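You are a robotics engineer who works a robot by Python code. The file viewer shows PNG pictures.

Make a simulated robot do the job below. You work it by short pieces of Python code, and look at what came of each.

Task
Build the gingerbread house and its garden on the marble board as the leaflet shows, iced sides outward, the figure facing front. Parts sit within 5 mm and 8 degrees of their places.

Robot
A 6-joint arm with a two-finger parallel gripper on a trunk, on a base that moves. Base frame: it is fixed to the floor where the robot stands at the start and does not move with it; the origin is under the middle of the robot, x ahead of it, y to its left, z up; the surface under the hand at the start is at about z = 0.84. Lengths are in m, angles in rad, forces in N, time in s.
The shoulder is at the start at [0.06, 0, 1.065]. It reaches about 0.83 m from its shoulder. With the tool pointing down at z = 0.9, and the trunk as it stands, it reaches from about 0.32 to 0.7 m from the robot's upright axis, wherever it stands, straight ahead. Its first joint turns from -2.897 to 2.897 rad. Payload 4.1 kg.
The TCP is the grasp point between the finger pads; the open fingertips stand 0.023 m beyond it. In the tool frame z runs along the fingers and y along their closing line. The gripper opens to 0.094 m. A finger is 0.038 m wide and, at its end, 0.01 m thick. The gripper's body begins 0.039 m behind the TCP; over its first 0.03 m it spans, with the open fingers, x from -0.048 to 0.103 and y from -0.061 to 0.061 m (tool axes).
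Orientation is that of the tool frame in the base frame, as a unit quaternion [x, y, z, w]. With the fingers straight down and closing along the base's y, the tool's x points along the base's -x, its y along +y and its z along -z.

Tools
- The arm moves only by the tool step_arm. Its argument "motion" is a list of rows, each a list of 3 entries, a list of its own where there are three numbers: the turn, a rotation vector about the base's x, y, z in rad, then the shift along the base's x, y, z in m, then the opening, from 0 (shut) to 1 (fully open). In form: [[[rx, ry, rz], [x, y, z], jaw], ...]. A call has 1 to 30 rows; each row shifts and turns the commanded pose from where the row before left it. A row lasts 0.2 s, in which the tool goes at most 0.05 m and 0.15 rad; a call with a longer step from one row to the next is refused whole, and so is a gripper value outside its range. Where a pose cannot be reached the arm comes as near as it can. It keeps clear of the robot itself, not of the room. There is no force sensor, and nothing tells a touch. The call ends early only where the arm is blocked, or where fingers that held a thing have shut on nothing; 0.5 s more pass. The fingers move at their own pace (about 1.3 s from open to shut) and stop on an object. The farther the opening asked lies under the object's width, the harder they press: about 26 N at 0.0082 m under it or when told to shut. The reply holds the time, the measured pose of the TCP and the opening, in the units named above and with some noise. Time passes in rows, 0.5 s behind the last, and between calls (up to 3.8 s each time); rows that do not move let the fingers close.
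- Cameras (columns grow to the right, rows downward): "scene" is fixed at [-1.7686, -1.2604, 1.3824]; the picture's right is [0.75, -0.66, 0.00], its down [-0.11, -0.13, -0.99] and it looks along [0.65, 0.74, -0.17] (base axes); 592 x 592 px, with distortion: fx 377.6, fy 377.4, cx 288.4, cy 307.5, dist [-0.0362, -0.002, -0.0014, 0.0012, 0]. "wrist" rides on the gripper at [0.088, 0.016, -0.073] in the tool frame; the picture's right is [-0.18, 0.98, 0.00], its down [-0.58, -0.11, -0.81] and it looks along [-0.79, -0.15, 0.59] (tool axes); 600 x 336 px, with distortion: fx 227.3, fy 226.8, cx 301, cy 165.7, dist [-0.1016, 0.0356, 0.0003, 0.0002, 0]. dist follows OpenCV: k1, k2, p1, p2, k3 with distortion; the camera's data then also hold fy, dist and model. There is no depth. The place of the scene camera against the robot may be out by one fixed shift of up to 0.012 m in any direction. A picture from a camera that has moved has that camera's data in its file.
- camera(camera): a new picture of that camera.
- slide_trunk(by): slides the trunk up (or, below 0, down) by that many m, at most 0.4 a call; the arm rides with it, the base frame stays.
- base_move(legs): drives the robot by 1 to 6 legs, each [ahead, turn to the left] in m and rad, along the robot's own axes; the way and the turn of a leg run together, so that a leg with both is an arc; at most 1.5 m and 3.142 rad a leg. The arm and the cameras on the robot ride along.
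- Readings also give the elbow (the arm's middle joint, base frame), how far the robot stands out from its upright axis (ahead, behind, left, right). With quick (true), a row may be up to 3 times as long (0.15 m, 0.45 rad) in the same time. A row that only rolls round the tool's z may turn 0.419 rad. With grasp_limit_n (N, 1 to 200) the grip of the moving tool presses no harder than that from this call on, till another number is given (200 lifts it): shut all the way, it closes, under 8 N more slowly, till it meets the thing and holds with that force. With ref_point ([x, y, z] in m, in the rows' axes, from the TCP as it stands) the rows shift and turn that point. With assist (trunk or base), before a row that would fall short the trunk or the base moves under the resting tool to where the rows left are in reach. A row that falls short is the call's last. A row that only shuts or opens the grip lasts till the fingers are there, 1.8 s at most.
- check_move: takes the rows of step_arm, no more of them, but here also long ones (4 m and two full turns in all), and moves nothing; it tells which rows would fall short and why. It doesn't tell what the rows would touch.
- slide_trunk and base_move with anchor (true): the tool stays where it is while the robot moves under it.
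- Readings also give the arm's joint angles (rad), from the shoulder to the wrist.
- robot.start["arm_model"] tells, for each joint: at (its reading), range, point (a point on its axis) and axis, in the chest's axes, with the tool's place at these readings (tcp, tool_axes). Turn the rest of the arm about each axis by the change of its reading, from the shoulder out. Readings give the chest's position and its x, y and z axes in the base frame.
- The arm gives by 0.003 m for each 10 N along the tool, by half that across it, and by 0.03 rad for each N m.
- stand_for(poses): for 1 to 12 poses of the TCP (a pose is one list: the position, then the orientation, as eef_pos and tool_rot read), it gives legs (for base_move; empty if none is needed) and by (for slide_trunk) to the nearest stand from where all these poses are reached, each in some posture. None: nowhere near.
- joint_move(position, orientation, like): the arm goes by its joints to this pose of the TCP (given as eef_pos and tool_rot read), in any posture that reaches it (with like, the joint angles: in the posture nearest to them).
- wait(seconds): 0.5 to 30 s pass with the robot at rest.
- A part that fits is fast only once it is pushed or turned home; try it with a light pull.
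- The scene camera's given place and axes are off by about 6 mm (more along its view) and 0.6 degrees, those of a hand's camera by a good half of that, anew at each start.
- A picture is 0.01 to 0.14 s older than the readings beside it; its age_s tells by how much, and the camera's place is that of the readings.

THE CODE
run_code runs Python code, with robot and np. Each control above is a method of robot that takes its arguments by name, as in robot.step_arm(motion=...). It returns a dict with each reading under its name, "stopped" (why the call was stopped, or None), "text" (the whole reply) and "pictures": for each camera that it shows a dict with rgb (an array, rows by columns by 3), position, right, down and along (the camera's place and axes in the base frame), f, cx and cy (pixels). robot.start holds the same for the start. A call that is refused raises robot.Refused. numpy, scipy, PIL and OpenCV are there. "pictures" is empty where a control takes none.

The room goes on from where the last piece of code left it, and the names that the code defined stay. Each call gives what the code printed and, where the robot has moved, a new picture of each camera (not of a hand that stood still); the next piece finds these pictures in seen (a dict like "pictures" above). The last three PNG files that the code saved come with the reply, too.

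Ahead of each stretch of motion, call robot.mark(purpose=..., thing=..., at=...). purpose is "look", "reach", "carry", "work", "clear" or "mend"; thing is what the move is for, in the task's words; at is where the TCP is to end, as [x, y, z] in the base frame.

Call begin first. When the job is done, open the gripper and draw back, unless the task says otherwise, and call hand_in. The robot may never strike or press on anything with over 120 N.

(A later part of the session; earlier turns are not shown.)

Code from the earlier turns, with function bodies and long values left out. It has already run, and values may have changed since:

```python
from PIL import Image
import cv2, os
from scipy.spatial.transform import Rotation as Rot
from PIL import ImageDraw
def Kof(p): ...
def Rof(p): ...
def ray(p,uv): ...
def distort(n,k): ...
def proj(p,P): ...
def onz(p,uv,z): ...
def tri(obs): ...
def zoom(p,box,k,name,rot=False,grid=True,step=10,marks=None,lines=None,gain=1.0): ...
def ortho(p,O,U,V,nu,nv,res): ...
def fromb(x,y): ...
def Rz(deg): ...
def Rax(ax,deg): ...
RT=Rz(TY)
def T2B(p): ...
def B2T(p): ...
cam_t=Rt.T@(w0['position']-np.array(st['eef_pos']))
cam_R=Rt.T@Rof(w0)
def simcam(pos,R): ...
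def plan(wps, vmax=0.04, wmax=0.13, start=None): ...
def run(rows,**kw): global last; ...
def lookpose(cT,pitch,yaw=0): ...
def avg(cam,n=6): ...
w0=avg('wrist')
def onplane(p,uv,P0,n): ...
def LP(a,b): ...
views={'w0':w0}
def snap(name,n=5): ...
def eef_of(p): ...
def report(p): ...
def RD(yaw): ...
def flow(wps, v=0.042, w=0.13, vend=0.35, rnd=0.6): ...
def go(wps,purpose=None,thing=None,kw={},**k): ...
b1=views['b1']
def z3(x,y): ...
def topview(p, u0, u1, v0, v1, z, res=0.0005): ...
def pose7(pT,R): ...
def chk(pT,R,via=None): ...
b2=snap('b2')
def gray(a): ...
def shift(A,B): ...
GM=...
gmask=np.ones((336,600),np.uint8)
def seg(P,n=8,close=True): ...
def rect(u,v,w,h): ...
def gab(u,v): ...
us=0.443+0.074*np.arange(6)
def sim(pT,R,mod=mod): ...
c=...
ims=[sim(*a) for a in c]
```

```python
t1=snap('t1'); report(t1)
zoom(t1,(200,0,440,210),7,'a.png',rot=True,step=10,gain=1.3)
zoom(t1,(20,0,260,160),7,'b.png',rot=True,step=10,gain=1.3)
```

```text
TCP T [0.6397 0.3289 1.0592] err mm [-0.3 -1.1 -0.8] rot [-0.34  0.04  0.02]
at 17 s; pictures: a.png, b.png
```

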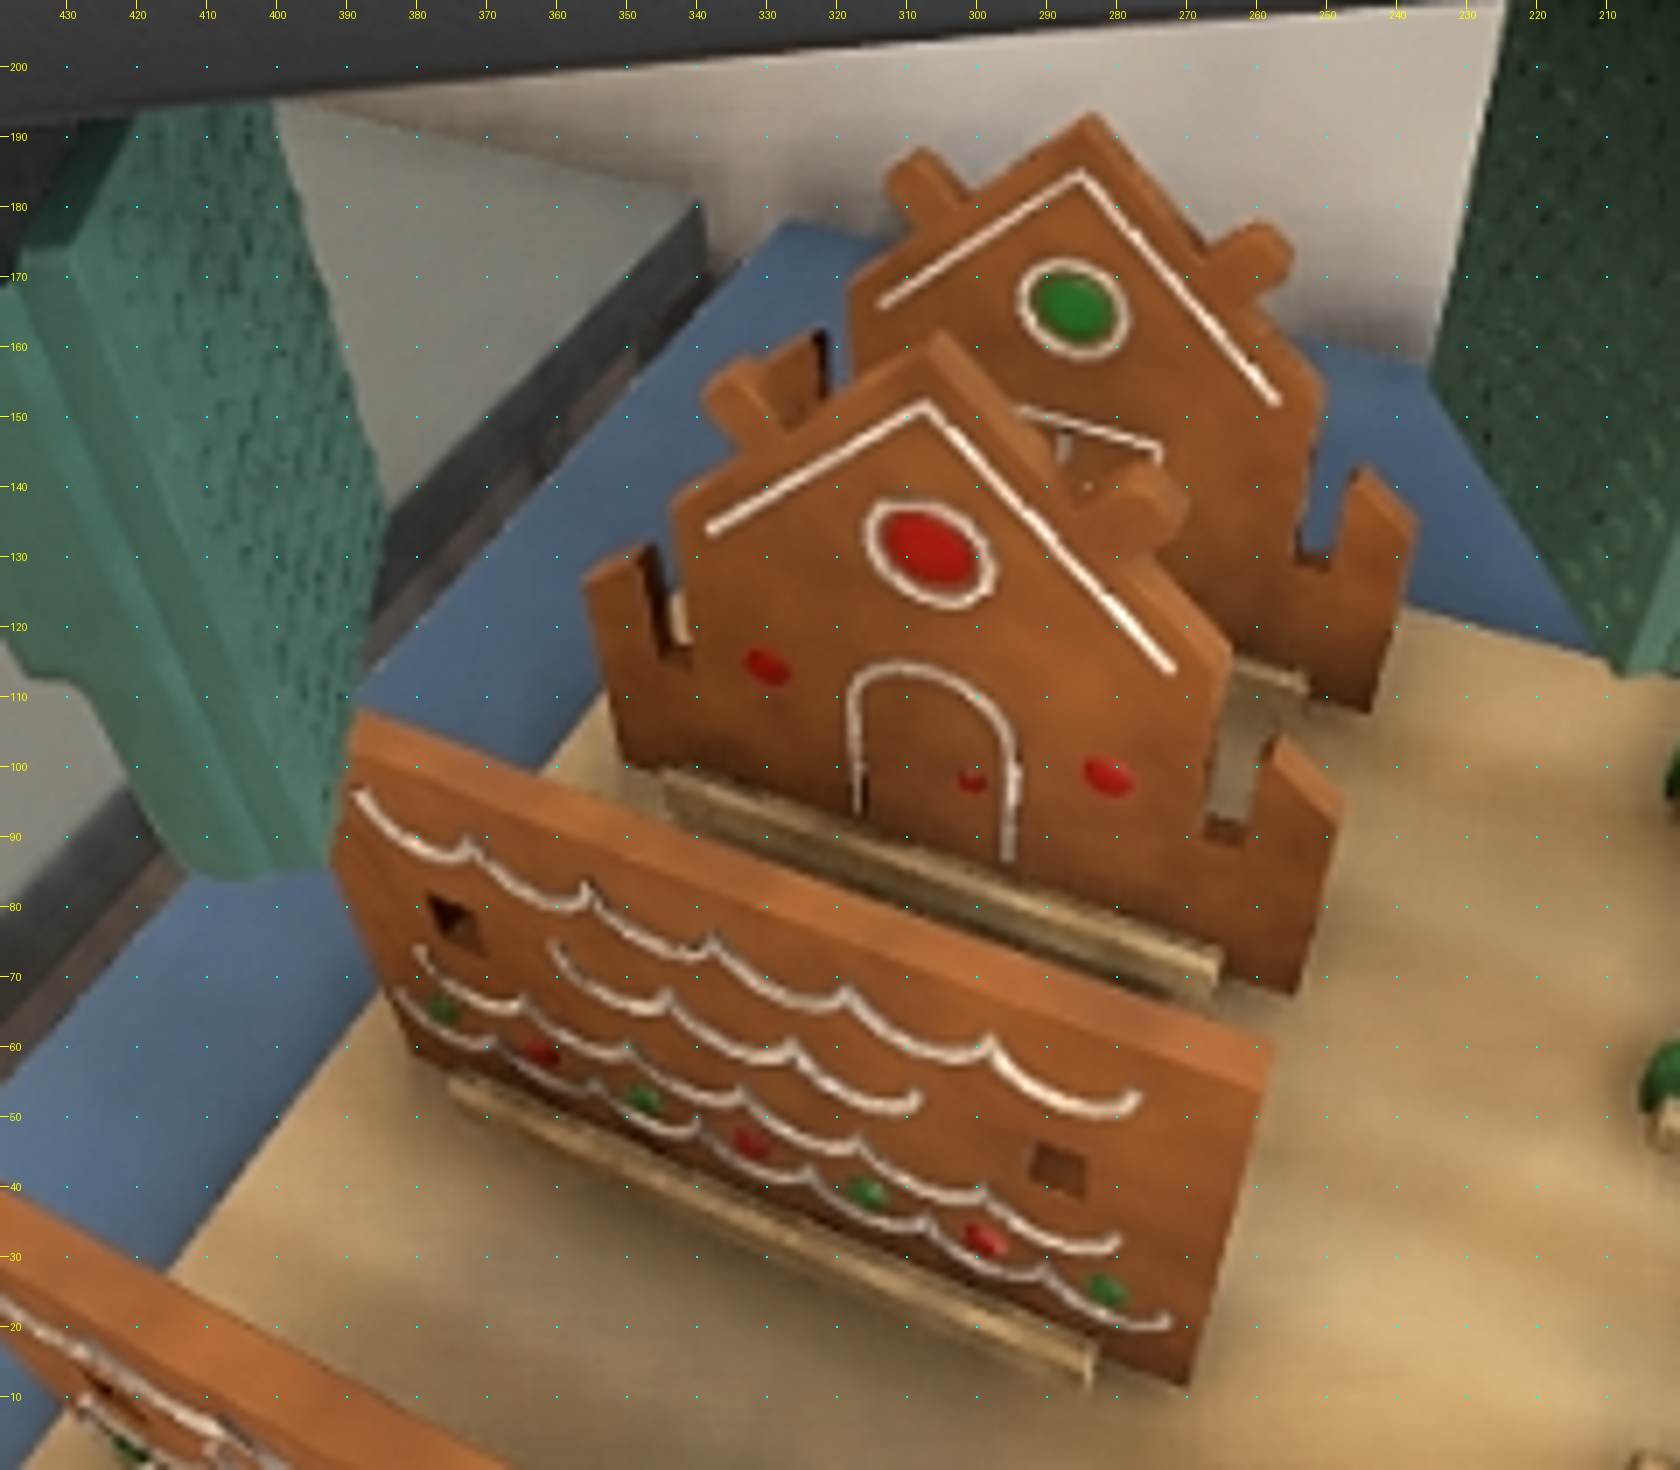

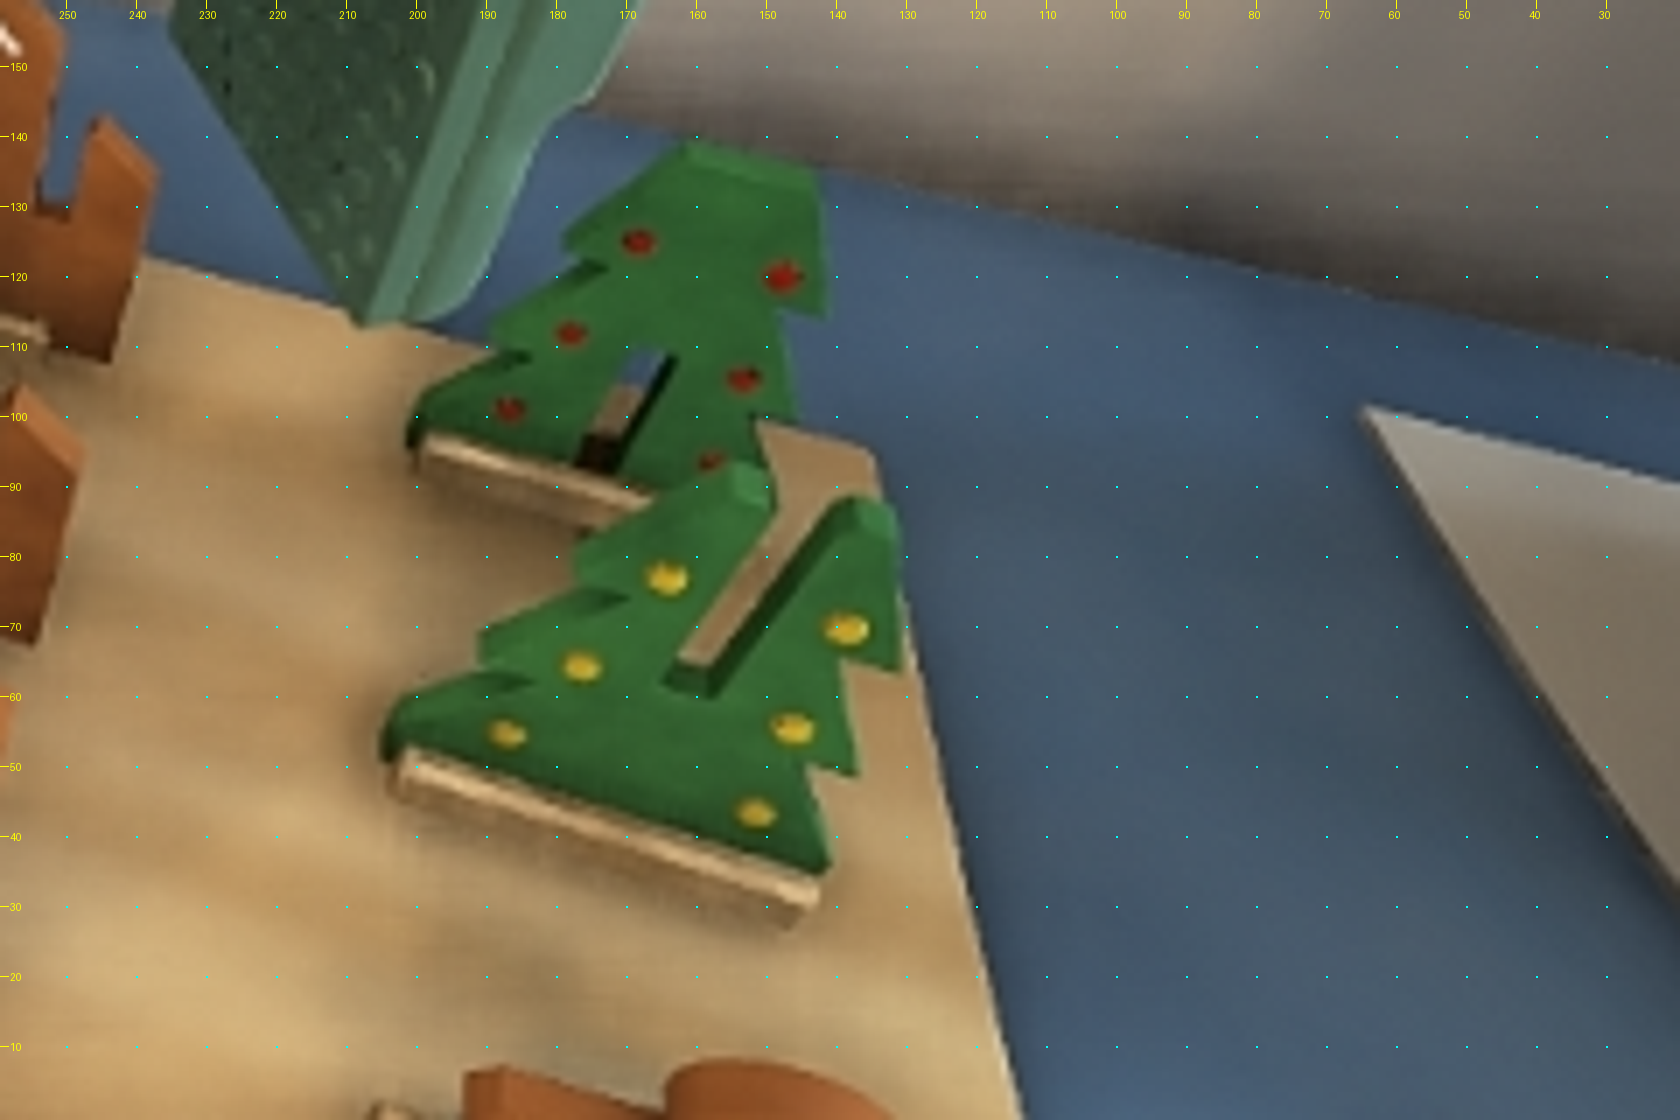

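```python
def Z(box,k):
    return lambda x,y:(box[2]-x/k-.5,box[3]-y/k-.5)
za=Z((200,0,440,210),7); zb=Z((20,0,260,160),7)
for z in (0.842,0.845,0.848):
    print(z,B2T(onz(t1,[za(1190,1386),za(413,1053),za(1295,995),za(624,765),za(1370,712),zb(872,453)],z)).round(4).tolist())
for nm,o in {'traycorner':[(t1,zb(872,453)),(w0,z3(764,150)),(views['l1'],Z((60,0,540,215),4)(174,490))]}.items():
    X,e=tri(o);print(nm,B2T(X),e)
def faceview(p,u,v0,v1,z0,z1,res=0.0002,yaw=0,name=None):
    vc=(v0+v1)/2; d=Rz(yaw)@np.array([0,-1,0.])
    O=np.array([u,vc,z1])-d*(v1-vc)
    A=ortho(p,T2B(O),T2B(d),[0,0,-1],int(round((v1-v0)/res)),int(round((z1-z0)/res)),res)
    im=Image.fromarray(np.clip(A*1.3,0,255).astype(np.uint8)); dr=ImageDraw.Draw(im)
    for v in np.arange(np.ceil(v0*100),v1*100):
        x=(v1-v/100)/res; dr.text((x-8,0),'%d'%(v*10),fill=(255,255,0))
        for z in np.arange(np.ceil(z0*100),z1*100):
            y=(z1-z/100)/res; dr.rectangle([x-1,y-1,x+1,y+1],fill=(0,255,255)); dr.text((0,y-5),'%d'%(z*10),fill=(255,255,0))
    return np.array(im)
Image.fromarray(np.hstack([faceview(t1,0.738,0.28,0.47,0.83,1.0),faceview(t1,0.663,0.28,0.47,0.83,1.0)])).save('a.png')
```

```text
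0.842 [[0.6596, 0.2973, 0.842], [0.6601, 0.451, 0.842], [0.7353, 0.297, 0.842], [0.7351, 0.4488, 0.842], [0.8115, 0.2964, 0.842], [0.8458, 0.1274, 0.842]]
0.845 [[0.6585, 0.2973, 0.845], [0.6591, 0.4495, 0.845], [0.7334, 0.2971, 0.845], [0.7333, 0.4472, 0.845], [0.8089, 0.2964, 0.845], [0.8429, 0.1291, 0.845]]
0.848 [[0.6575, 0.2973, 0.848], [0.658, 0.4479, 0.848], [0.7316, 0.2971, 0.848], [0.7314, 0.4457, 0.848], [0.8063, 0.2964, 0.848], [0.8399, 0.1309, 0.848]]
traycorner [0.8416 0.129  0.8484] [array([-1.2,  0.7]), array([0.8, 0.4]), array([-0.8, -1.5])]
at 17 s; pictures: a.png
```

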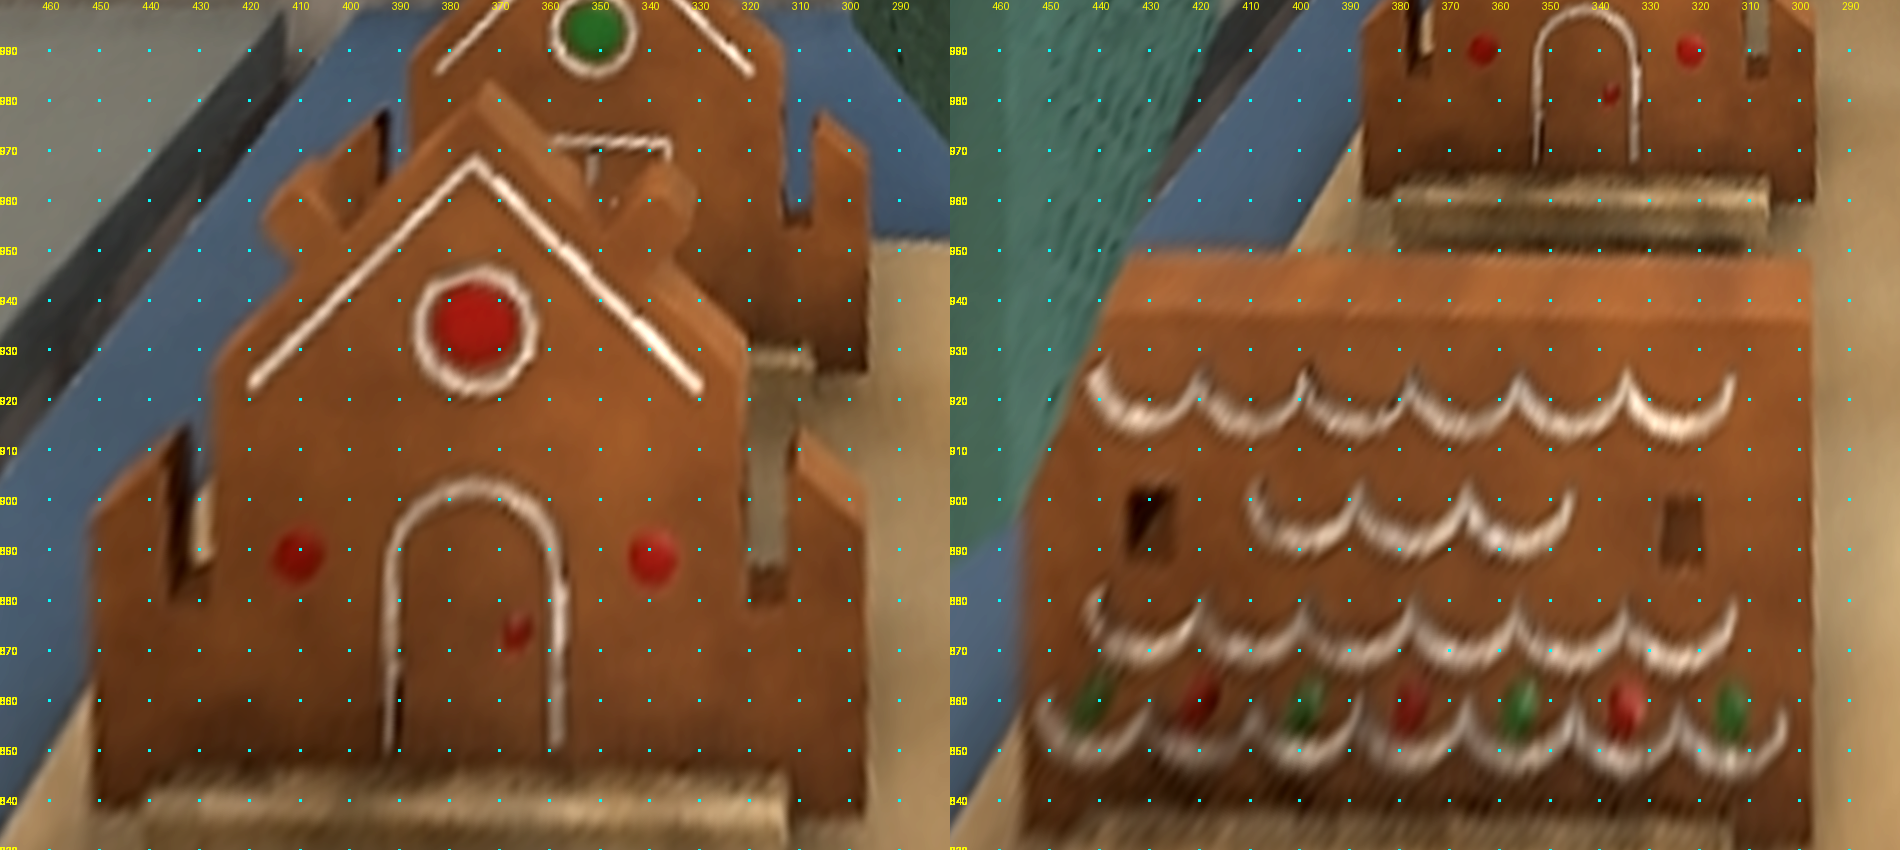

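```python
r=go([([0.808,0.368,1.025],RD(90),0.55)],'reach','back gable wall')
```

```text
9 rows
t 19.3 T pos [0.808  0.3686 1.0268] err mm [-0.   0.6  1.8] rot err deg [-0.06 -0.1   0.58] grip 0.0511 stopped None
at 19 s; pictures: scene, wrist
```

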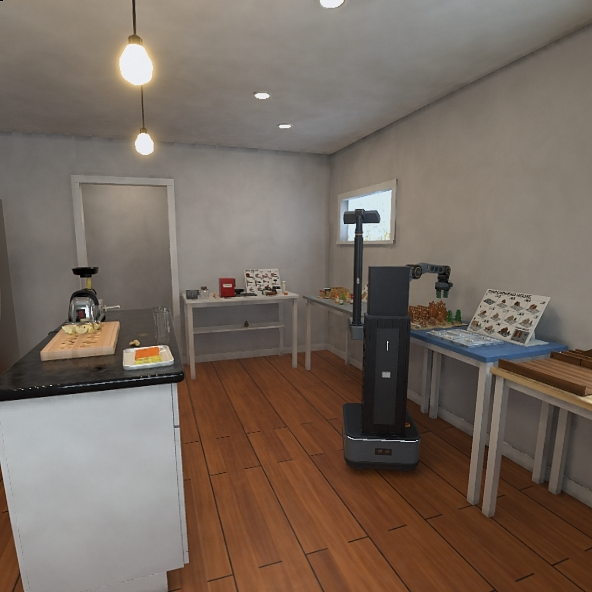

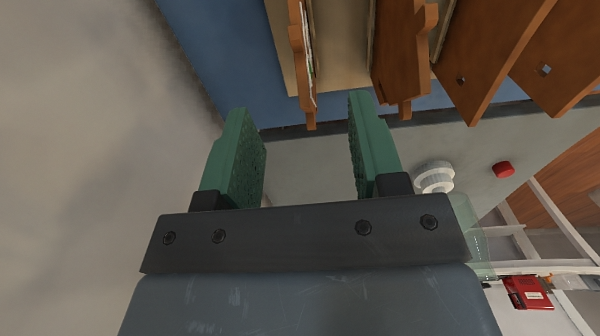

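```python
t3=snap('t3'); report(t3)
zoom(t3,(200,0,440,210),7,'a.png',rot=True,step=10,gain=1.3)
zoom(t3,(360,0,600,210),7,'b.png',rot=True,step=10,gain=1.3)
```

```text
TCP T [0.8093 0.3677 1.0266] err mm [ 1.3 -0.3  1.6] rot [-0.03 -0.13  0.5 ]
at 19 s; pictures: a.png, b.png
```

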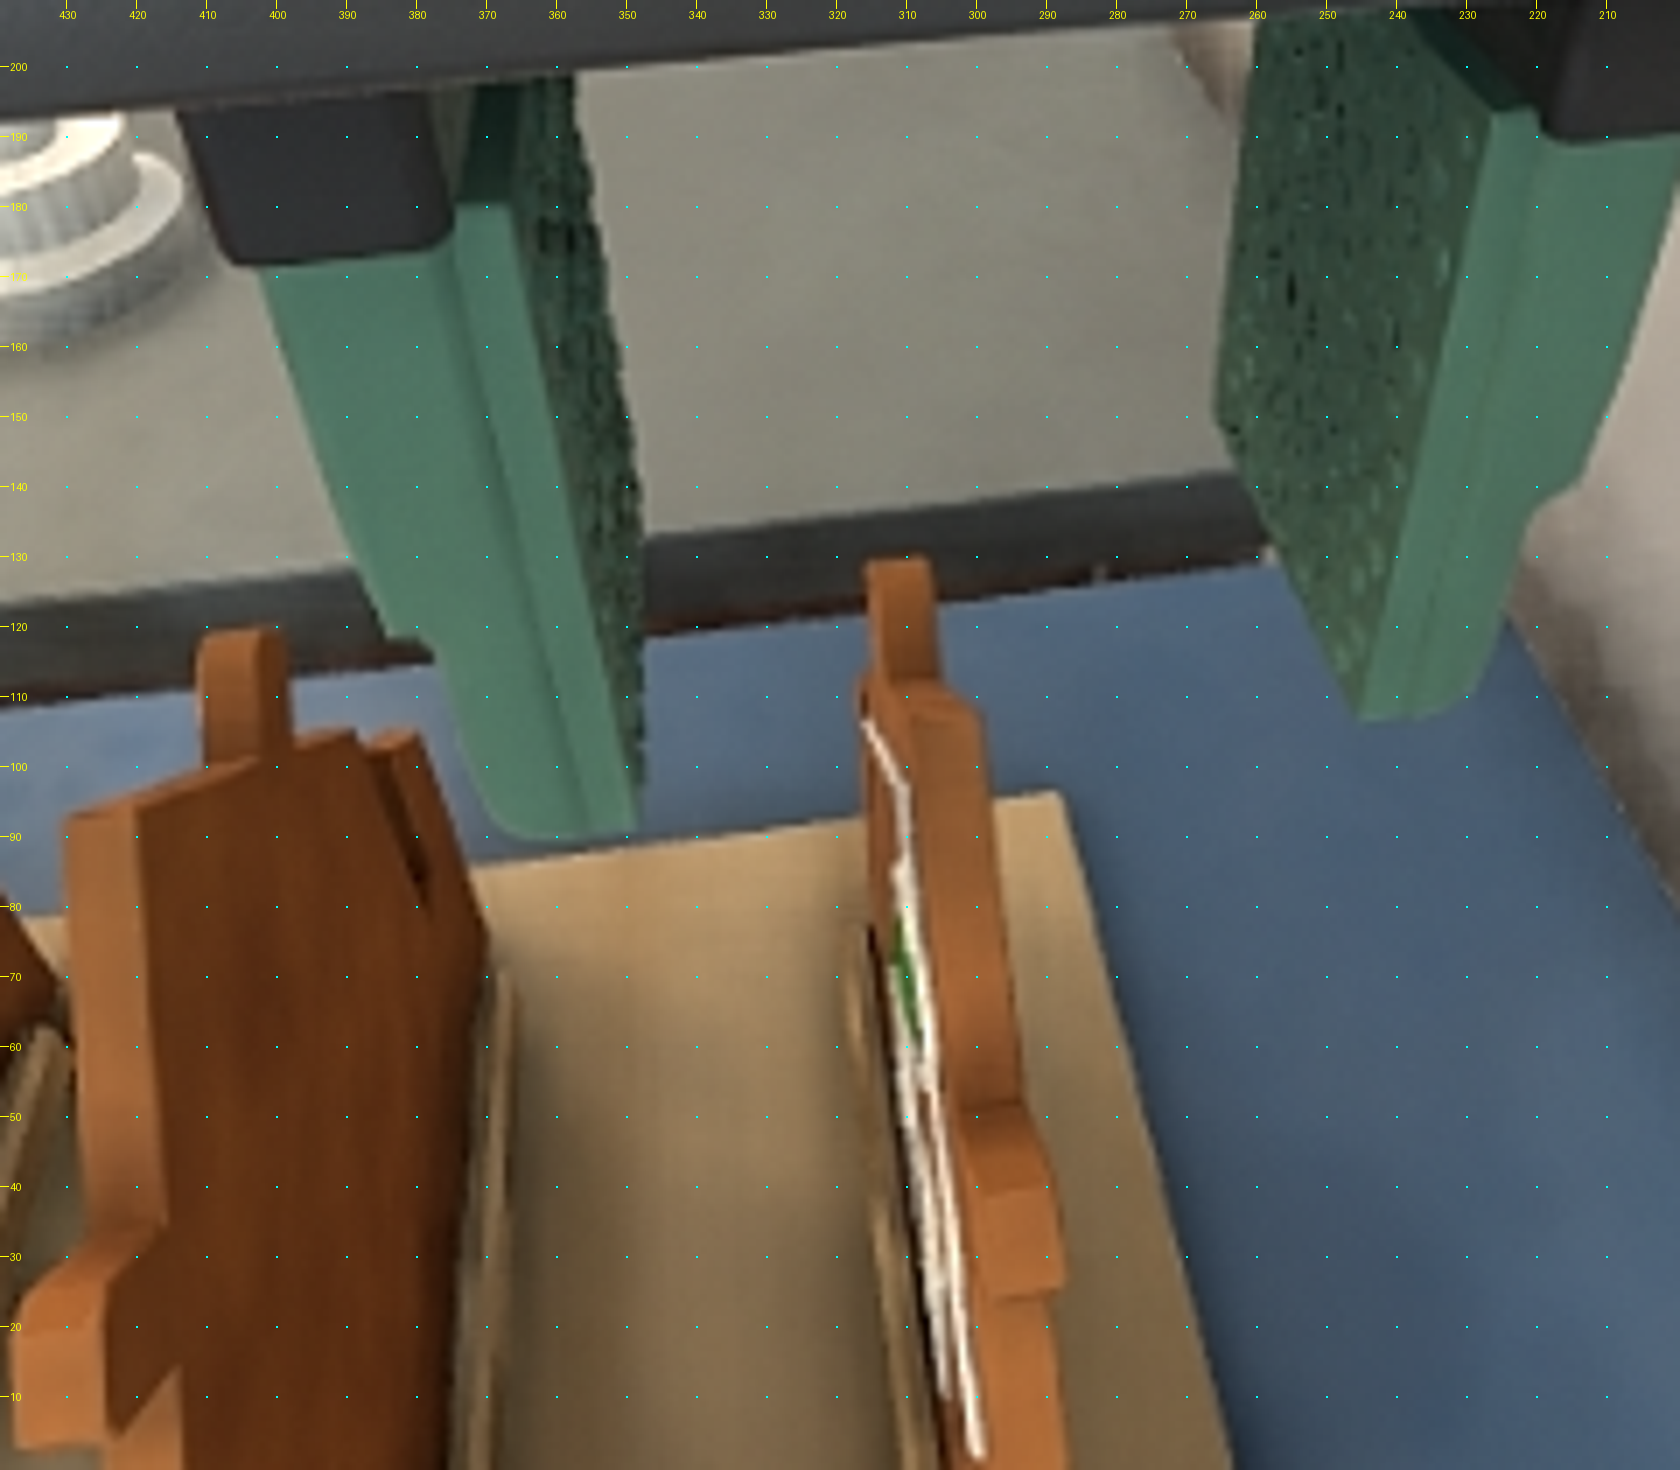

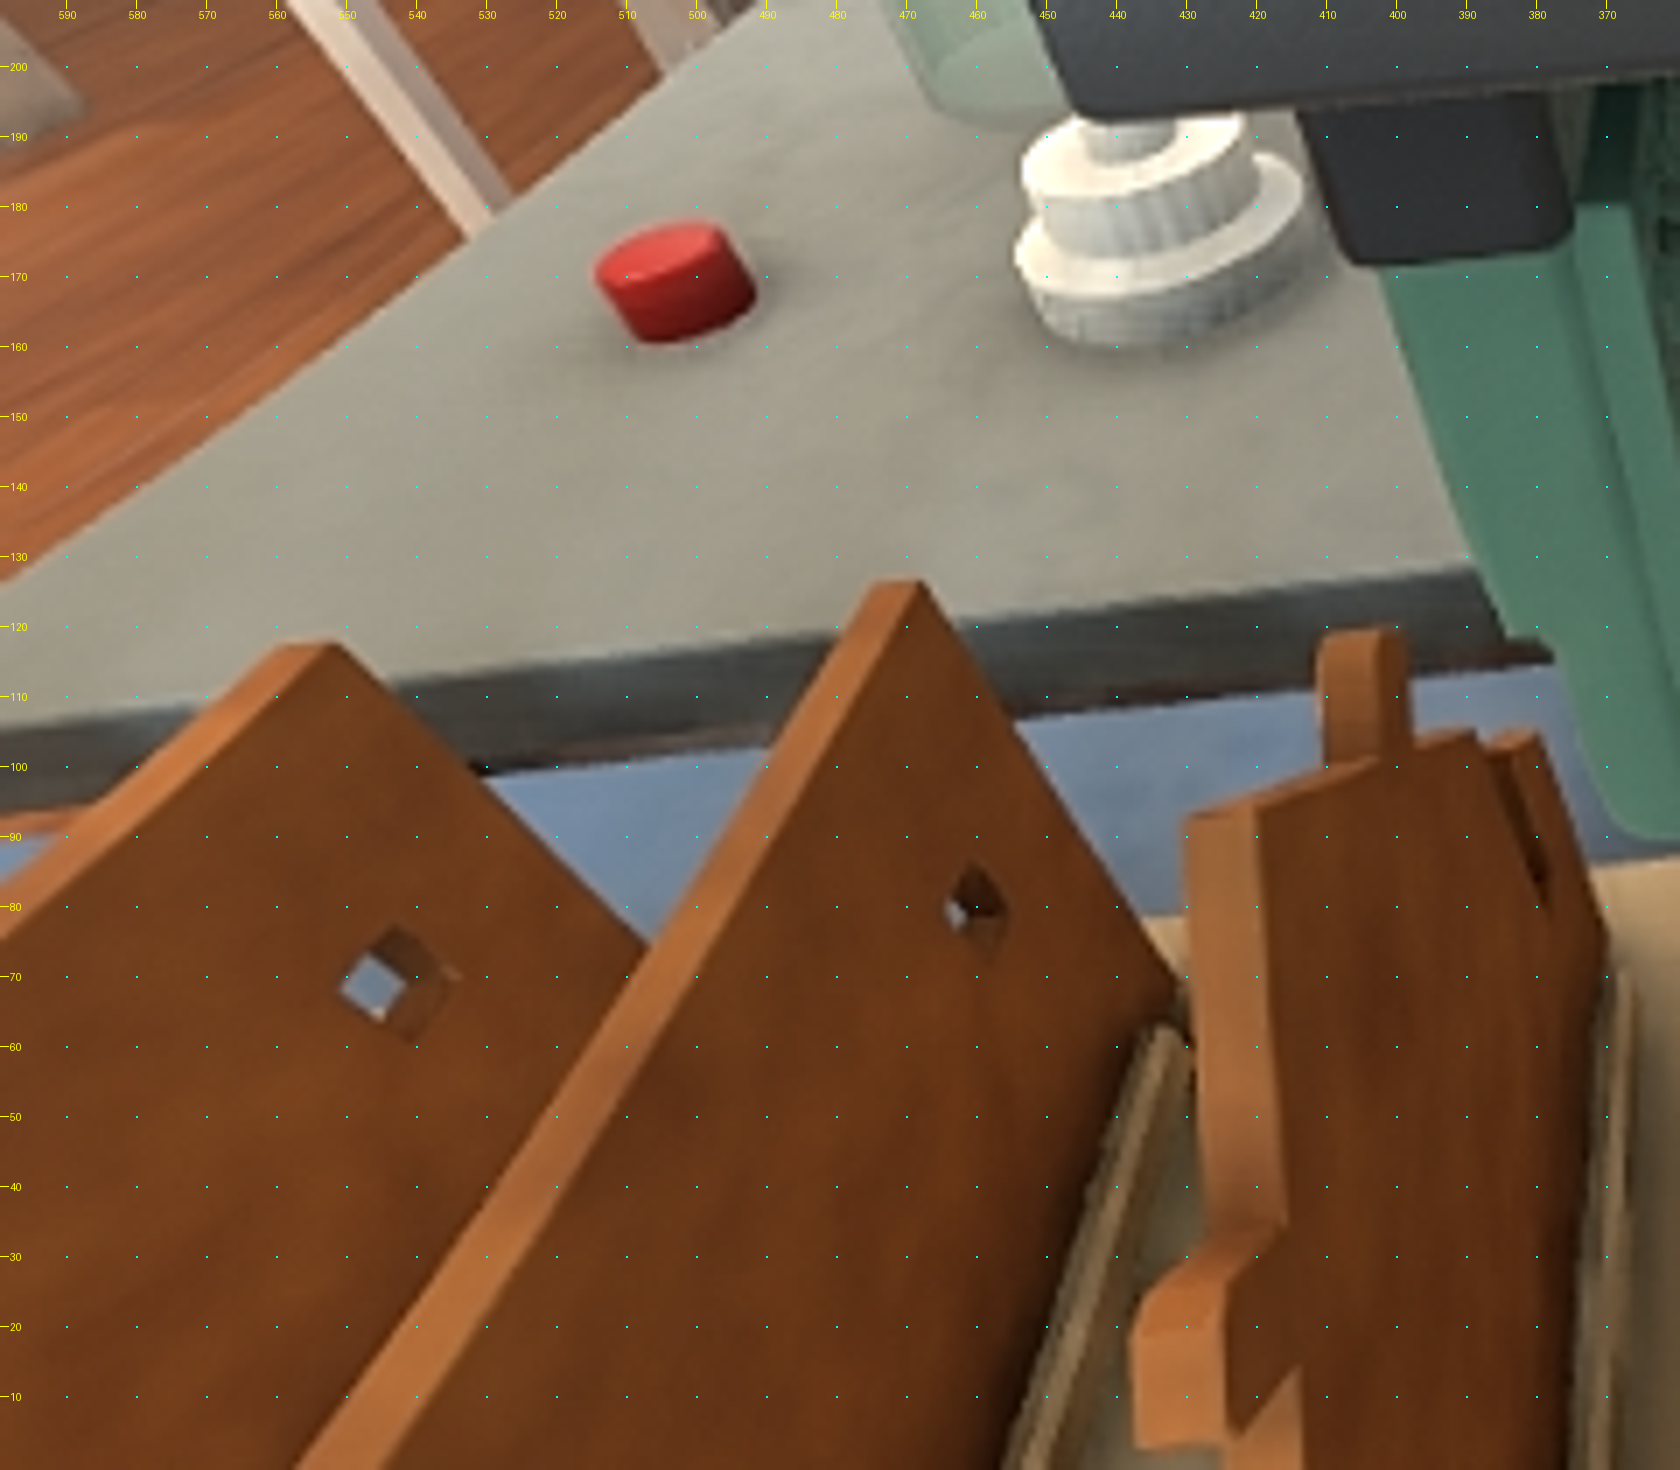

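```python
src=r'''
import numpy as np, cv2
from scipy.ndimage import map_coordinates
PAR={}   # name -> dict(x, m, s)
def par(n,m,s,x=None):
    m=np.atleast_1d(np.array(m,float)); PAR[n]=dict(x=m.copy() if x is None else np.array(x,float),m=m,s=np.ones(len(m))*np.array(s,float))
def X(n): return PAR[n]['x']
def rod(d): return cv2.Rodrigues(np.radians(np.array(d,float)))[0]
# all in table frame, mm and degrees
CT=np.array([88.,16,-73])
VW={}; OB={}; BL={}
def addview(n,objs,sp=0.4,sr=0.07):
    p=views[n]; e,R=eef_of(p)
    Rm=Rot.from_matrix([R,p['Rt']]).mean().as_matrix(); em=(e+p['eef'])/2
    VW[n]=dict(R=RT.T@Rm,t=B2T(em)*1e3,objs=list(objs),g=p.get('g',0.0939)*1e3,img=p['rgb'])
    par('v_'+n,np.zeros(6),[sp]*3+[sr]*3)
def toolpose(n):
    x=X('v_'+n); v=VW[n]; return rod(x[3:])@v['R'],v['t']+x[:3]
def campose(n):
    R,t=toolpose(n); h=X('he'); return R@rod(h[3:6])@cam_R, t+R@(cam_t*1e3+h[:3])
DIST=np.array([-0.1016,0.0356,0.0003,0.0002,0])
def pj(n,P,cp=None):
    R,t=cp or campose(n); c=(P-t)@R; k=X('in')
    return distort(c[...,:2]/np.maximum(c[...,2:3],1.0),DIST+[k[3],0,0,0,0])*[227.3+k[0],226.8+k[0]]+[301+k[1],165.7+k[2]]
def rays(n,uv):
    R,t=campose(n); k=X('in'); d=(np.array(uv,float).reshape(-1,2)-[301+k[1],165.7+k[2]])/[227.3+k[0],226.8+k[0]]; q=d.copy()
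    for i in range(60): q=q+(d-distort(q,DIST+[k[3],0,0,0,0]))
    d=np.c_[q,np.ones(len(q))]@R.T; return t,d/np.linalg.norm(d,axis=1)[:,None]
def hit(n,uv,ax,val):
    t,d=rays(n,uv); return t+d*((val-t[ax])/d[:,ax])[:,None]
def tri2(obs):
    A=np.zeros((3,3));b=np.zeros(3)
    for n,uv in obs:
        t,d=rays(n,uv);M=np.eye(3)-np.outer(d[0],d[0]);A+=M;b+=M@t
    P=np.linalg.solve(A,b); return P,[np.round(pj(n,P)-uv,1).tolist() for n,uv in obs]
SH={}  # shape name -> function(x) -> list of prisms (loops, lo, hi, axis)
def addobj(n,shape,pos,Rn=np.eye(3),s=(3,3,3,1.5,1,1.5),parent=None):
    OB[n]=dict(shape=shape,Rn=Rn,parent=parent); par('o_'+n,np.r_[pos,0,0,0],s)
def objpose(o,n=None):
    x=X('o_'+o); R=rod(x[3:])@OB[o]['Rn']; t=x[:3]; pa=OB[o]['parent']
    if pa is not None:
        Rp,tp=toolpose(n) if pa=='tool' else objpose(pa,n); return Rp@R,tp+Rp@t
    return R,t
def deps(o):
    pa=OB[o]['parent']; return ['o_'+o]+(deps(pa) if pa not in (None,'tool') else [])
def lift(q,a,ax):
    return np.insert(np.array(q,float),ax,a,axis=-1)
def prisms(o): s=OB[o]['shape']; return SH[s](X('s_'+s))
def edges(o):
    E=[]
    for loops,lo,hi,ax in prisms(o):
        for L in loops:
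            L=np.array(L,float); A=lift(L,lo,ax);B=lift(L,hi,ax)
            E+=[np.stack([A,np.roll(A,-1,0)],1),np.stack([B,np.roll(B,-1,0)],1),np.stack([A,B],1)]
    return np.vstack(E)
def inpoly(Q,S0,S1):
    c=((S0[None,:,1]>Q[:,None,1])!=(S1[None,:,1]>Q[:,None,1]))
    xi=S0[None,:,0]+(Q[:,None,1]-S0[None,:,1])*(S1-S0)[None,:,0]/((S1-S0)[None,:,1]+1e-12)
    return (c&(Q[:,None,0]<xi)).sum(1)%2==1
def blocked(n,P,eps=0.6):
    C=campose(n)[1]; d=P-C; P=P-eps*d/np.linalg.norm(d,axis=1)[:,None]; out=np.zeros(len(P),bool)
    for o in VW[n]['objs']:
        R,t=objpose(o,n); c=(C-t)@R; q=(P-t)@R
        for loops,lo,hi,ax in prisms(o):
            k=[i for i in range(3) if i!=ax]; dd=q[:,ax]-c[ax]+1e-9
            ta,tb=(lo-c[ax])/dd,(hi-c[ax])/dd; t0=np.maximum(np.minimum(ta,tb),0); t1=np.minimum(np.maximum(ta,tb),1)
            m=np.where((t0<t1)&~out)[0]
            if not len(m): continue
            A=(c+(q[m]-c)*t0[m,None])[:,k];B=(c+(q[m]-c)*t1[m,None])[:,k]
            S0=np.vstack([np.array(L,float) for L in loops]);S1=np.vstack([np.roll(np.array(L,float),-1,0) for L in loops])
            cr=lambda a,b:a[...,0]*b[...,1]-a[...,1]*b[...,0]
            r=(B-A)[:,None];s=(S1-S0)[None];w=S0[None]-A[:,None];den=cr(r,s)+1e-12
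            a=cr(w,s)/den;b=cr(w,r)/den
            out[m]=inpoly(A,S0,S1)|((a>0)&(a<1)&(b>=0)&(b<=1)).any(1)
    return out
def gripmask(n,grow=3):
    m=np.zeros((336,600),np.uint8); g=VW[n]['g']/2
    cv2.fillPoly(m,[np.array([(118,336),(139,270),(159,214),(445,192),(470,260),(504,336)],np.int32)],1)
    R,t=toolpose(n)
    for s in (1,-1):
        for x,y0,y1,z0,z1 in [(19.5,-.3,10.5,-32,23.5),(19.5,0,13.5,-32,5),(21,3,15,-48,-26)]:
            B=np.array([[a,s*(g+b),c] for a in(-x,x) for b in (y0,y1) for c in (z0,z1)])
            cv2.fillConvexPoly(m,cv2.convexHull(np.round(pj(n,B@R.T+t)).astype(np.int32)),1)
    m=cv2.dilate(m,np.ones((2*grow+1,)*2,np.uint8)); m[:2]=1;m[:,:2]=1;m[:,-2:]=1
    return m
def samples(n,o,sp=2.5,grow=3):
    E=edges(o);R,t=objpose(o,n);W=E@R.T+t; Rc,C=campose(n)
    dist=np.maximum(np.linalg.norm(W.mean(1)-C,axis=1),60)
    cnt=np.clip((np.linalg.norm(W[:,1]-W[:,0],axis=1)*260/dist/sp).astype(int),1,80)
    ei=np.repeat(np.arange(len(E)),cnt); f=np.concatenate([(np.arange(c)+.5)/c for c in cnt])
    P=W[ei,0]+(W[ei,1]-W[ei,0])*f[:,None]; c=(P-C)@Rc; uv=pj(n,P)
    ok=(c[:,2]>15)&(np.abs(c[:,0])<1.6*c[:,2])&(np.abs(c[:,1])<c[:,2])&(uv[:,0]>0)&(uv[:,0]<599)&(uv[:,1]>0)&(uv[:,1]<335)
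    ei,f,P,uv=ei[ok],f[ok],P[ok],uv[ok]
    if len(ei):
        ok=(gripmask(n,grow)[np.round(uv[:,1]).astype(int),np.round(uv[:,0]).astype(int)]==0)&~blocked(n,P)
        ei,f,P,uv=ei[ok],f[ok],P[ok],uv[ok]
    tg=pj(n,P+(W[ei,1]-W[ei,0])*1e-3)-uv; Lp=np.linalg.norm(tg,axis=1)*1e3; tg=tg/(Lp[:,None]*1e-3+1e-12)
    return ei,f,uv,tg,Lp
def measure(n,o,rad=2.0,thr=3.0,sig=0.5):
    ei,f,uv,tg,Lp=samples(n,o); key=('e',n,o); BL.pop(key,None)
    if len(ei)<4: return
    nr=np.c_[-tg[:,1],tg[:,0]]
    # drop samples with another parallel model edge within 2.2 px
    d=uv[None]-uv[:,None]; dn=np.abs((d*nr[:,None]).sum(2)); dt=np.abs((d*tg[:,None]).sum(2))
    near=((dn<2.2)&(dt<2.0)&(ei[None]!=ei[:,None])).any(1)
    if 'lab' not in VW[n]:
        im=np.array(VW[n]['img'],np.float32); Y=im@np.array([.299,.587,.114],np.float32)
        VW[n]['lab']=[Y,0.5*(im[...,0]-Y),0.5*(im[...,2]-Y)]
    ss=np.arange(-rad-.75,rad+.76,.25); prof=[]
    for ch in VW[n]['lab']:
        Q=uv[:,None,None]+ss[None,:,None,None]*nr[:,None,None]+np.array([-1,0,1.])[None,None,:,None]*tg[:,None,None]
        Q=Q.reshape(len(uv),-1,2).astype(np.float32)
        prof.append(cv2.remap(ch,Q[...,0],Q[...,1],cv2.INTER_CUBIC,borderMode=cv2.BORDER_REPLICATE).reshape(len(uv),-1,3).mean(2))
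    prof=np.array(prof); G=np.sqrt(((prof[:,:,4:]-prof[:,:,:-4])**2).sum(0)); s2=ss[2:-2]
    pk=np.zeros(G.shape,bool); pk[:,1:-1]=(G[:,1:-1]>=G[:,:-2])&(G[:,1:-1]>=G[:,2:])
    sc=G*pk*np.exp(-.5*(s2/(rad*.8))**2); j=np.clip(sc.argmax(1),1,G.shape[1]-2); i=np.arange(len(j)); g=G[i,j]
    off=s2[j]+.25*np.clip(.5*(G[i,j-1]-G[i,j+1])/(G[i,j-1]-2*g+G[i,j+1]-1e-9),-1,1)
    ok=(sc.max(1)>0)&(g>thr)&~near
    if ok.sum()<4: return
    ei,f,nr,tgt,g=ei[ok],f[ok],nr[ok],(uv+off[:,None]*nr)[ok],g[ok]
    cnt=np.bincount(ei)[ei]; w=np.minimum(g/10,1)/sig/np.sqrt(np.maximum(cnt/10,1))
    def fn():
        E=edges(o);R,t=objpose(o,n);P=(E[ei,0]+(E[ei,1]-E[ei,0])*f[:,None])@R.T+t
        return ((pj(n,P)-tgt)*nr).sum(1)
    BL[key]=dict(fn=fn,w=w,deps=['he','in','v_'+n,'s_'+OB[o]['shape']]+deps(o),c=0.5,tgt=tgt)
def solve(free=None,it=4,only=None):
    names=[k for k in PAR if free is None or k in free]; ix={};N=0
    for k in names: ix[k]=np.arange(N,N+len(X(k)));N+=len(X(k))
    for _ in range(it):
        H=np.zeros((N,N));b=np.zeros(N)
        for k in names:
            p=PAR[k];H[ix[k],ix[k]]+=1/p['s']**2;b[ix[k]]-=(p['x']-p['m'])/p['s']**2
        for key,B in BL.items():
            if only and not only(key): continue
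            ds=[d for d in B['deps'] if d in ix]
            if not ds: continue
            r=B['fn']();J=[];I=[]
            for d in ds:
                x=X(d)
                for i in range(len(x)):
                    if PAR[d]['s'][i]<1e-4: continue
                    x[i]+=1e-4;J.append((B['fn']()-r)/1e-4);x[i]-=1e-4;I.append(ix[d][i])
            if not J: continue
            w=B['w']/np.sqrt(1+(r/B['c'])**2);J=np.array(J)*w
            H[np.ix_(I,I)]+=J@J.T;b[I]-=J@(r*w)
        Cv=np.linalg.inv(H);dx=Cv@b
        for k in names: PAR[k]['x']=X(k)+dx[ix[k]];PAR[k]['sd']=np.sqrt(np.diag(Cv)[ix[k]])
def show(*ns):
    for k in ns: print(k,np.round(X(k),2),'+-',np.round(PAR[k].get('sd',0),2))
def resid(flt=lambda k:True):
    print('; '.join('%s %d %.2f'%('/'.join(k[1:]),len(r),np.median(np.abs(r))) for k,B in BL.items() if flt(k) for r in [B['fn']()]))
def overlay(n,box,k,name,objs=None,gain=1.3,rot=True):
    x0,y0,x1,y1=box
    im=Image.fromarray(np.clip(VW[n]['img']*gain,0,255).astype(np.uint8)).crop(box).resize(((x1-x0)*k,(y1-y0)*k),Image.BICUBIC); d=ImageDraw.Draw(im)
    for i,o in enumerate(objs or VW[n]['objs']):
        col=[(0,255,0),(0,255,255),(255,0,255),(255,255,0)][i%4]
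        for u,v in samples(n,o,sp=1.2,grow=0)[2]:
            a,b=(u-x0+.5)*k-.5,(v-y0+.5)*k-.5; d.rectangle([a-.5,b-.5,a+.9,b+.9],fill=col)
    (im.rotate(180) if rot else im).save(name)
def pts(n,o,items,sig=0.5,tag='p'):
    # items: (function(shape params)->local point or a fixed point, uv)
    uv=np.array([b for a,b in items],float); s='s_'+OB[o]['shape']
    def fn():
        R,t=objpose(o,n);P=np.array([a(X(s)) if callable(a) else a for a,b in items],float)
        return (pj(n,P@R.T+t)-uv).ravel()
    BL[(tag,n,o)]=dict(fn=fn,w=1/sig,deps=['he','in','v_'+n,s]+deps(o),c=1.5)
def mirror(h): 
    h=[list(a) for a in h]; return h+[[-a,b] for a,b in h[::-1] if abs(a)>1e-9]
def box2(a0,a1,b0,b1): return [[a0,b0],[a1,b0],[a1,b1],[a0,b1]]
'''
open('fit.py','w').write(src); exec(src)
par('he',np.zeros(6),[3,3,3,.4,.4,.4]); par('in',np.zeros(4),[.5,.5,.5,.002])
q2=np.sqrt(.5)
def gable(x):
    T,W,H,sc,sw,sz,p0,p1,ph,ch,eo=x
    pg=lambda s,h:[(s+h)*q2,H-(s-h)*q2]
    half=[[W,0],[W,H-W-eo],[sc+sw,H-sc-sw-eo],[sc+sw,sz],[sc-sw,sz],[sc-sw,H-sc+sw],pg(p1,0),pg(p1,ph-ch),pg(p1-ch*.7,ph),pg(p0+ch*.7,ph),pg(p0,ph-ch),pg(p0,0),[0,H]]
    return [([mirror(half)],-T/2,T/2,0)]
SH['gable']=gable; par('s_gable',[6,75,134,56,4.5,41,36,47,13,3,0],[1,2,2,2,1,2,2,2,2,1,1])
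def roof(x):
    T,W,H,hc,hw,h0,h1=x
    return [([box2(-W,W,0,H),box2(hc-hw,hc+hw,h0,h1),box2(-hc-hw,-hc+hw,h0,h1)],-T/2,T/2,0)]
SH['roof']=roof; par('s_roof',[6,76,100,50,4.5,53,67],[1,2,3,2,1,3,3])
SH['tray']=lambda x:[([box2(-x[0],x[0],-x[1],x[1])],-x[2],0,2)]; par('s_tray',[218,175,4],[10,10,1])
zc=Z((360,0,600,210),7)
addobj('tray','tray',[625,300,845],s=(10,10,5,1e-5,1e-5,2))
def intray(n,shape,u,v): addobj(n,shape,[u-625,v-300,0],s=(8,8,.1,.05,1.5,1),parent='tray')
intray('gB','gable',812,372);intray('gF','gable',737,372);intray('r2','roof',662,373);intray('r1','roof',587,373)
TR=['tray','gB','gF','r2','r1']
for n in ['w0','t1','t3']: addview(n,TR)
for n in ['l1','l2','b1','b2']: addview(n,['tray'])
F=lambda sv,top,side=-1:(lambda x:[side*x[0]/2,sv*x[1],top*x[2]])
pts('t1','gB',[(F(-1,0),za(1370,712)),(F(0,1,1),za(1094,112)),(lambda x:[-x[0]/2,-x[1],x[2]-x[1]],za(1410,540))],1)
pts('t3','gB',[(F(0,1),za(910,722)),(F(0,1,1),za(981,711))],1)
pts('t1','gF',[(F(-1,0),za(1295,995)),(F(1,0),za(624,765)),(F(0,1,1),za(940,328))],1)
pts('t3','gF',[(F(0,1),za(62,818)),(F(0,1,1),za(135,806)),(F(1,0,1),za(489,935))],1)
pts('t1','r2',[(F(-1,0),za(1190,1386)),(F(1,0),za(413,1053)),(F(-1,1),za(1263,1093)),(F(-1,1,1),za(1277,1043))],1)
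pts('t3','r2',[(F(1,1),zc(874,584)),(F(1,1,1),zc(922,579)),(F(1,0,1),zc(1178,985))],1)
pts('t3','r1',[(F(1,1),zc(283,647)),(F(1,1,1),zc(336,642))],1)
pts('w0','r1',[(F(1,1),z3(222,182)),(F(-1,0),z3(440,309))],1)
pts('t1','tray',[(lambda x:[x[0],-x[1],0],zb(872,453))],1)
pts('t3','tray',[(lambda x:[x[0],x[1],0],za(1058,791))],1)
pts('w0','tray',[(lambda x:[x[0],-x[1],0],z3(764,150)),(lambda x:[-x[0],-x[1],0],z3(460,627))],1)
# finger pads
par('pad',[19,23,-31,0.3],[.5,.4,3,.5])
FP=[(51.1,-1,1,1,za(1361,720)),(51.1,-1,-1,1,za(1216,420)),(51.1,-1,1,0,za(1493,112)),(51.1,1,1,1,za(637,828)),(51.1,1,1,0,za(510,204)),(93.9,-1,1,1,za(1628,676)),(93.9,-1,-1,1,za(1429,385)),(93.9,1,1,1,za(290,873)),(93.9,1,1,0,za(70,250))]
def fn():
    x=X('pad');R,t=toolpose('t3')
    P=np.array([[sx*x[0],sy*(g/2+x[3]),x[1] if tip else x[2]] for g,sy,sx,tip,uv in FP])
    return (pj('t3',P@R.T+t)-np.array([a[4] for a in FP])).ravel()
BL[('f','pad')]=dict(fn=fn,w=2,deps=['he','in','pad'],c=1.5)
print(fn().reshape(-1,2).round(1).tolist())
solve(it=10); resid(); show('he','in','pad','o_tray','o_gB','o_gF','o_r2','o_r1','s_gable','s_roof','s_tray')
print(BL[('f','pad')]['fn']().reshape(-1,2).round(1).tolist())
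overlay('t1',(200,0,440,210),7,'a.png');overlay('t3',(260,0,600,150),5,'b.png')
```

```text
[[-0.2, -5.2], [0.7, -1.6], [-2.3, -2.1], [-3.9, -5.5], [-3.4, -2.7], [1.1, -4.9], [0.6, -2.7], [-9.1, -5.3], [-2.8, -2.7]]
t1/gB 6 0.45; t3/gB 4 0.12; t1/gF 6 0.25; t3/gF 6 0.13; t1/r2 8 0.15; t3/r2 6 0.15; t3/r1 4 0.19; w0/r1 4 0.51; t1/tray 2 1.03; t3/tray 2 0.26; w0/tray 4 0.41; pad 18 0.27
he [ 0.97 -1.3   3.86  0.06 -0.46 -0.38] +- [0.63 0.32 0.85 0.14 0.21 0.15]
in [-0.13 -0.16 -0.1  -0.  ] +- [0.47 0.47 0.48 0.  ]
pad [ 18.3   22.9  -28.05   0.76] +- [0.21 0.39 0.58 0.23]
o_tray [623.4  296.24 847.98   0.     0.     0.24] +- [1.28 1.32 1.39 0.   0.   0.27]
o_gB [185.31  75.45  -0.     0.    -0.35  -0.19] +- [2.3  1.24 0.1  0.05 0.92 0.93]
o_gF [111.47  76.02   0.01  -0.    -0.39   0.04] +- [1.45 1.17 0.1  0.05 0.45 0.61]
o_r2 [37.64 76.08 -0.   -0.   -0.49 -0.31] +- [1.37 1.24 0.1  0.05 0.51 0.47]
o_r1 [-34.63  75.64   0.01   0.    -0.19   0.21] +- [2.17 1.61 0.1  0.05 1.23 0.83]
s_gable [  6.3   74.47 135.34  56.     4.5   41.    36.    47.    13.     3.     0.  ] +- [0.5  0.74 1.11 2.   1.   2.   2.   2.   2.   1.   1.  ]
s_roof [ 5.95 74.81 99.77 50.    4.5  53.   67.  ] +- [0.55 0.51 1.08 2.   1.   3.   3.  ]
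s_tray [218.88 165.15   4.  ] +- [1.14 1.24 1.  ]
[[0.0, -0.3], [0.2, 1.1], [-0.3, -0.3], [-0.2, -0.2], [0.3, -0.1], [0.8, -0.4], [-0.5, -0.1], [-4.9, 0.5], [0.1, 0.2]]
at 19 s; pictures: a.png, b.png
```

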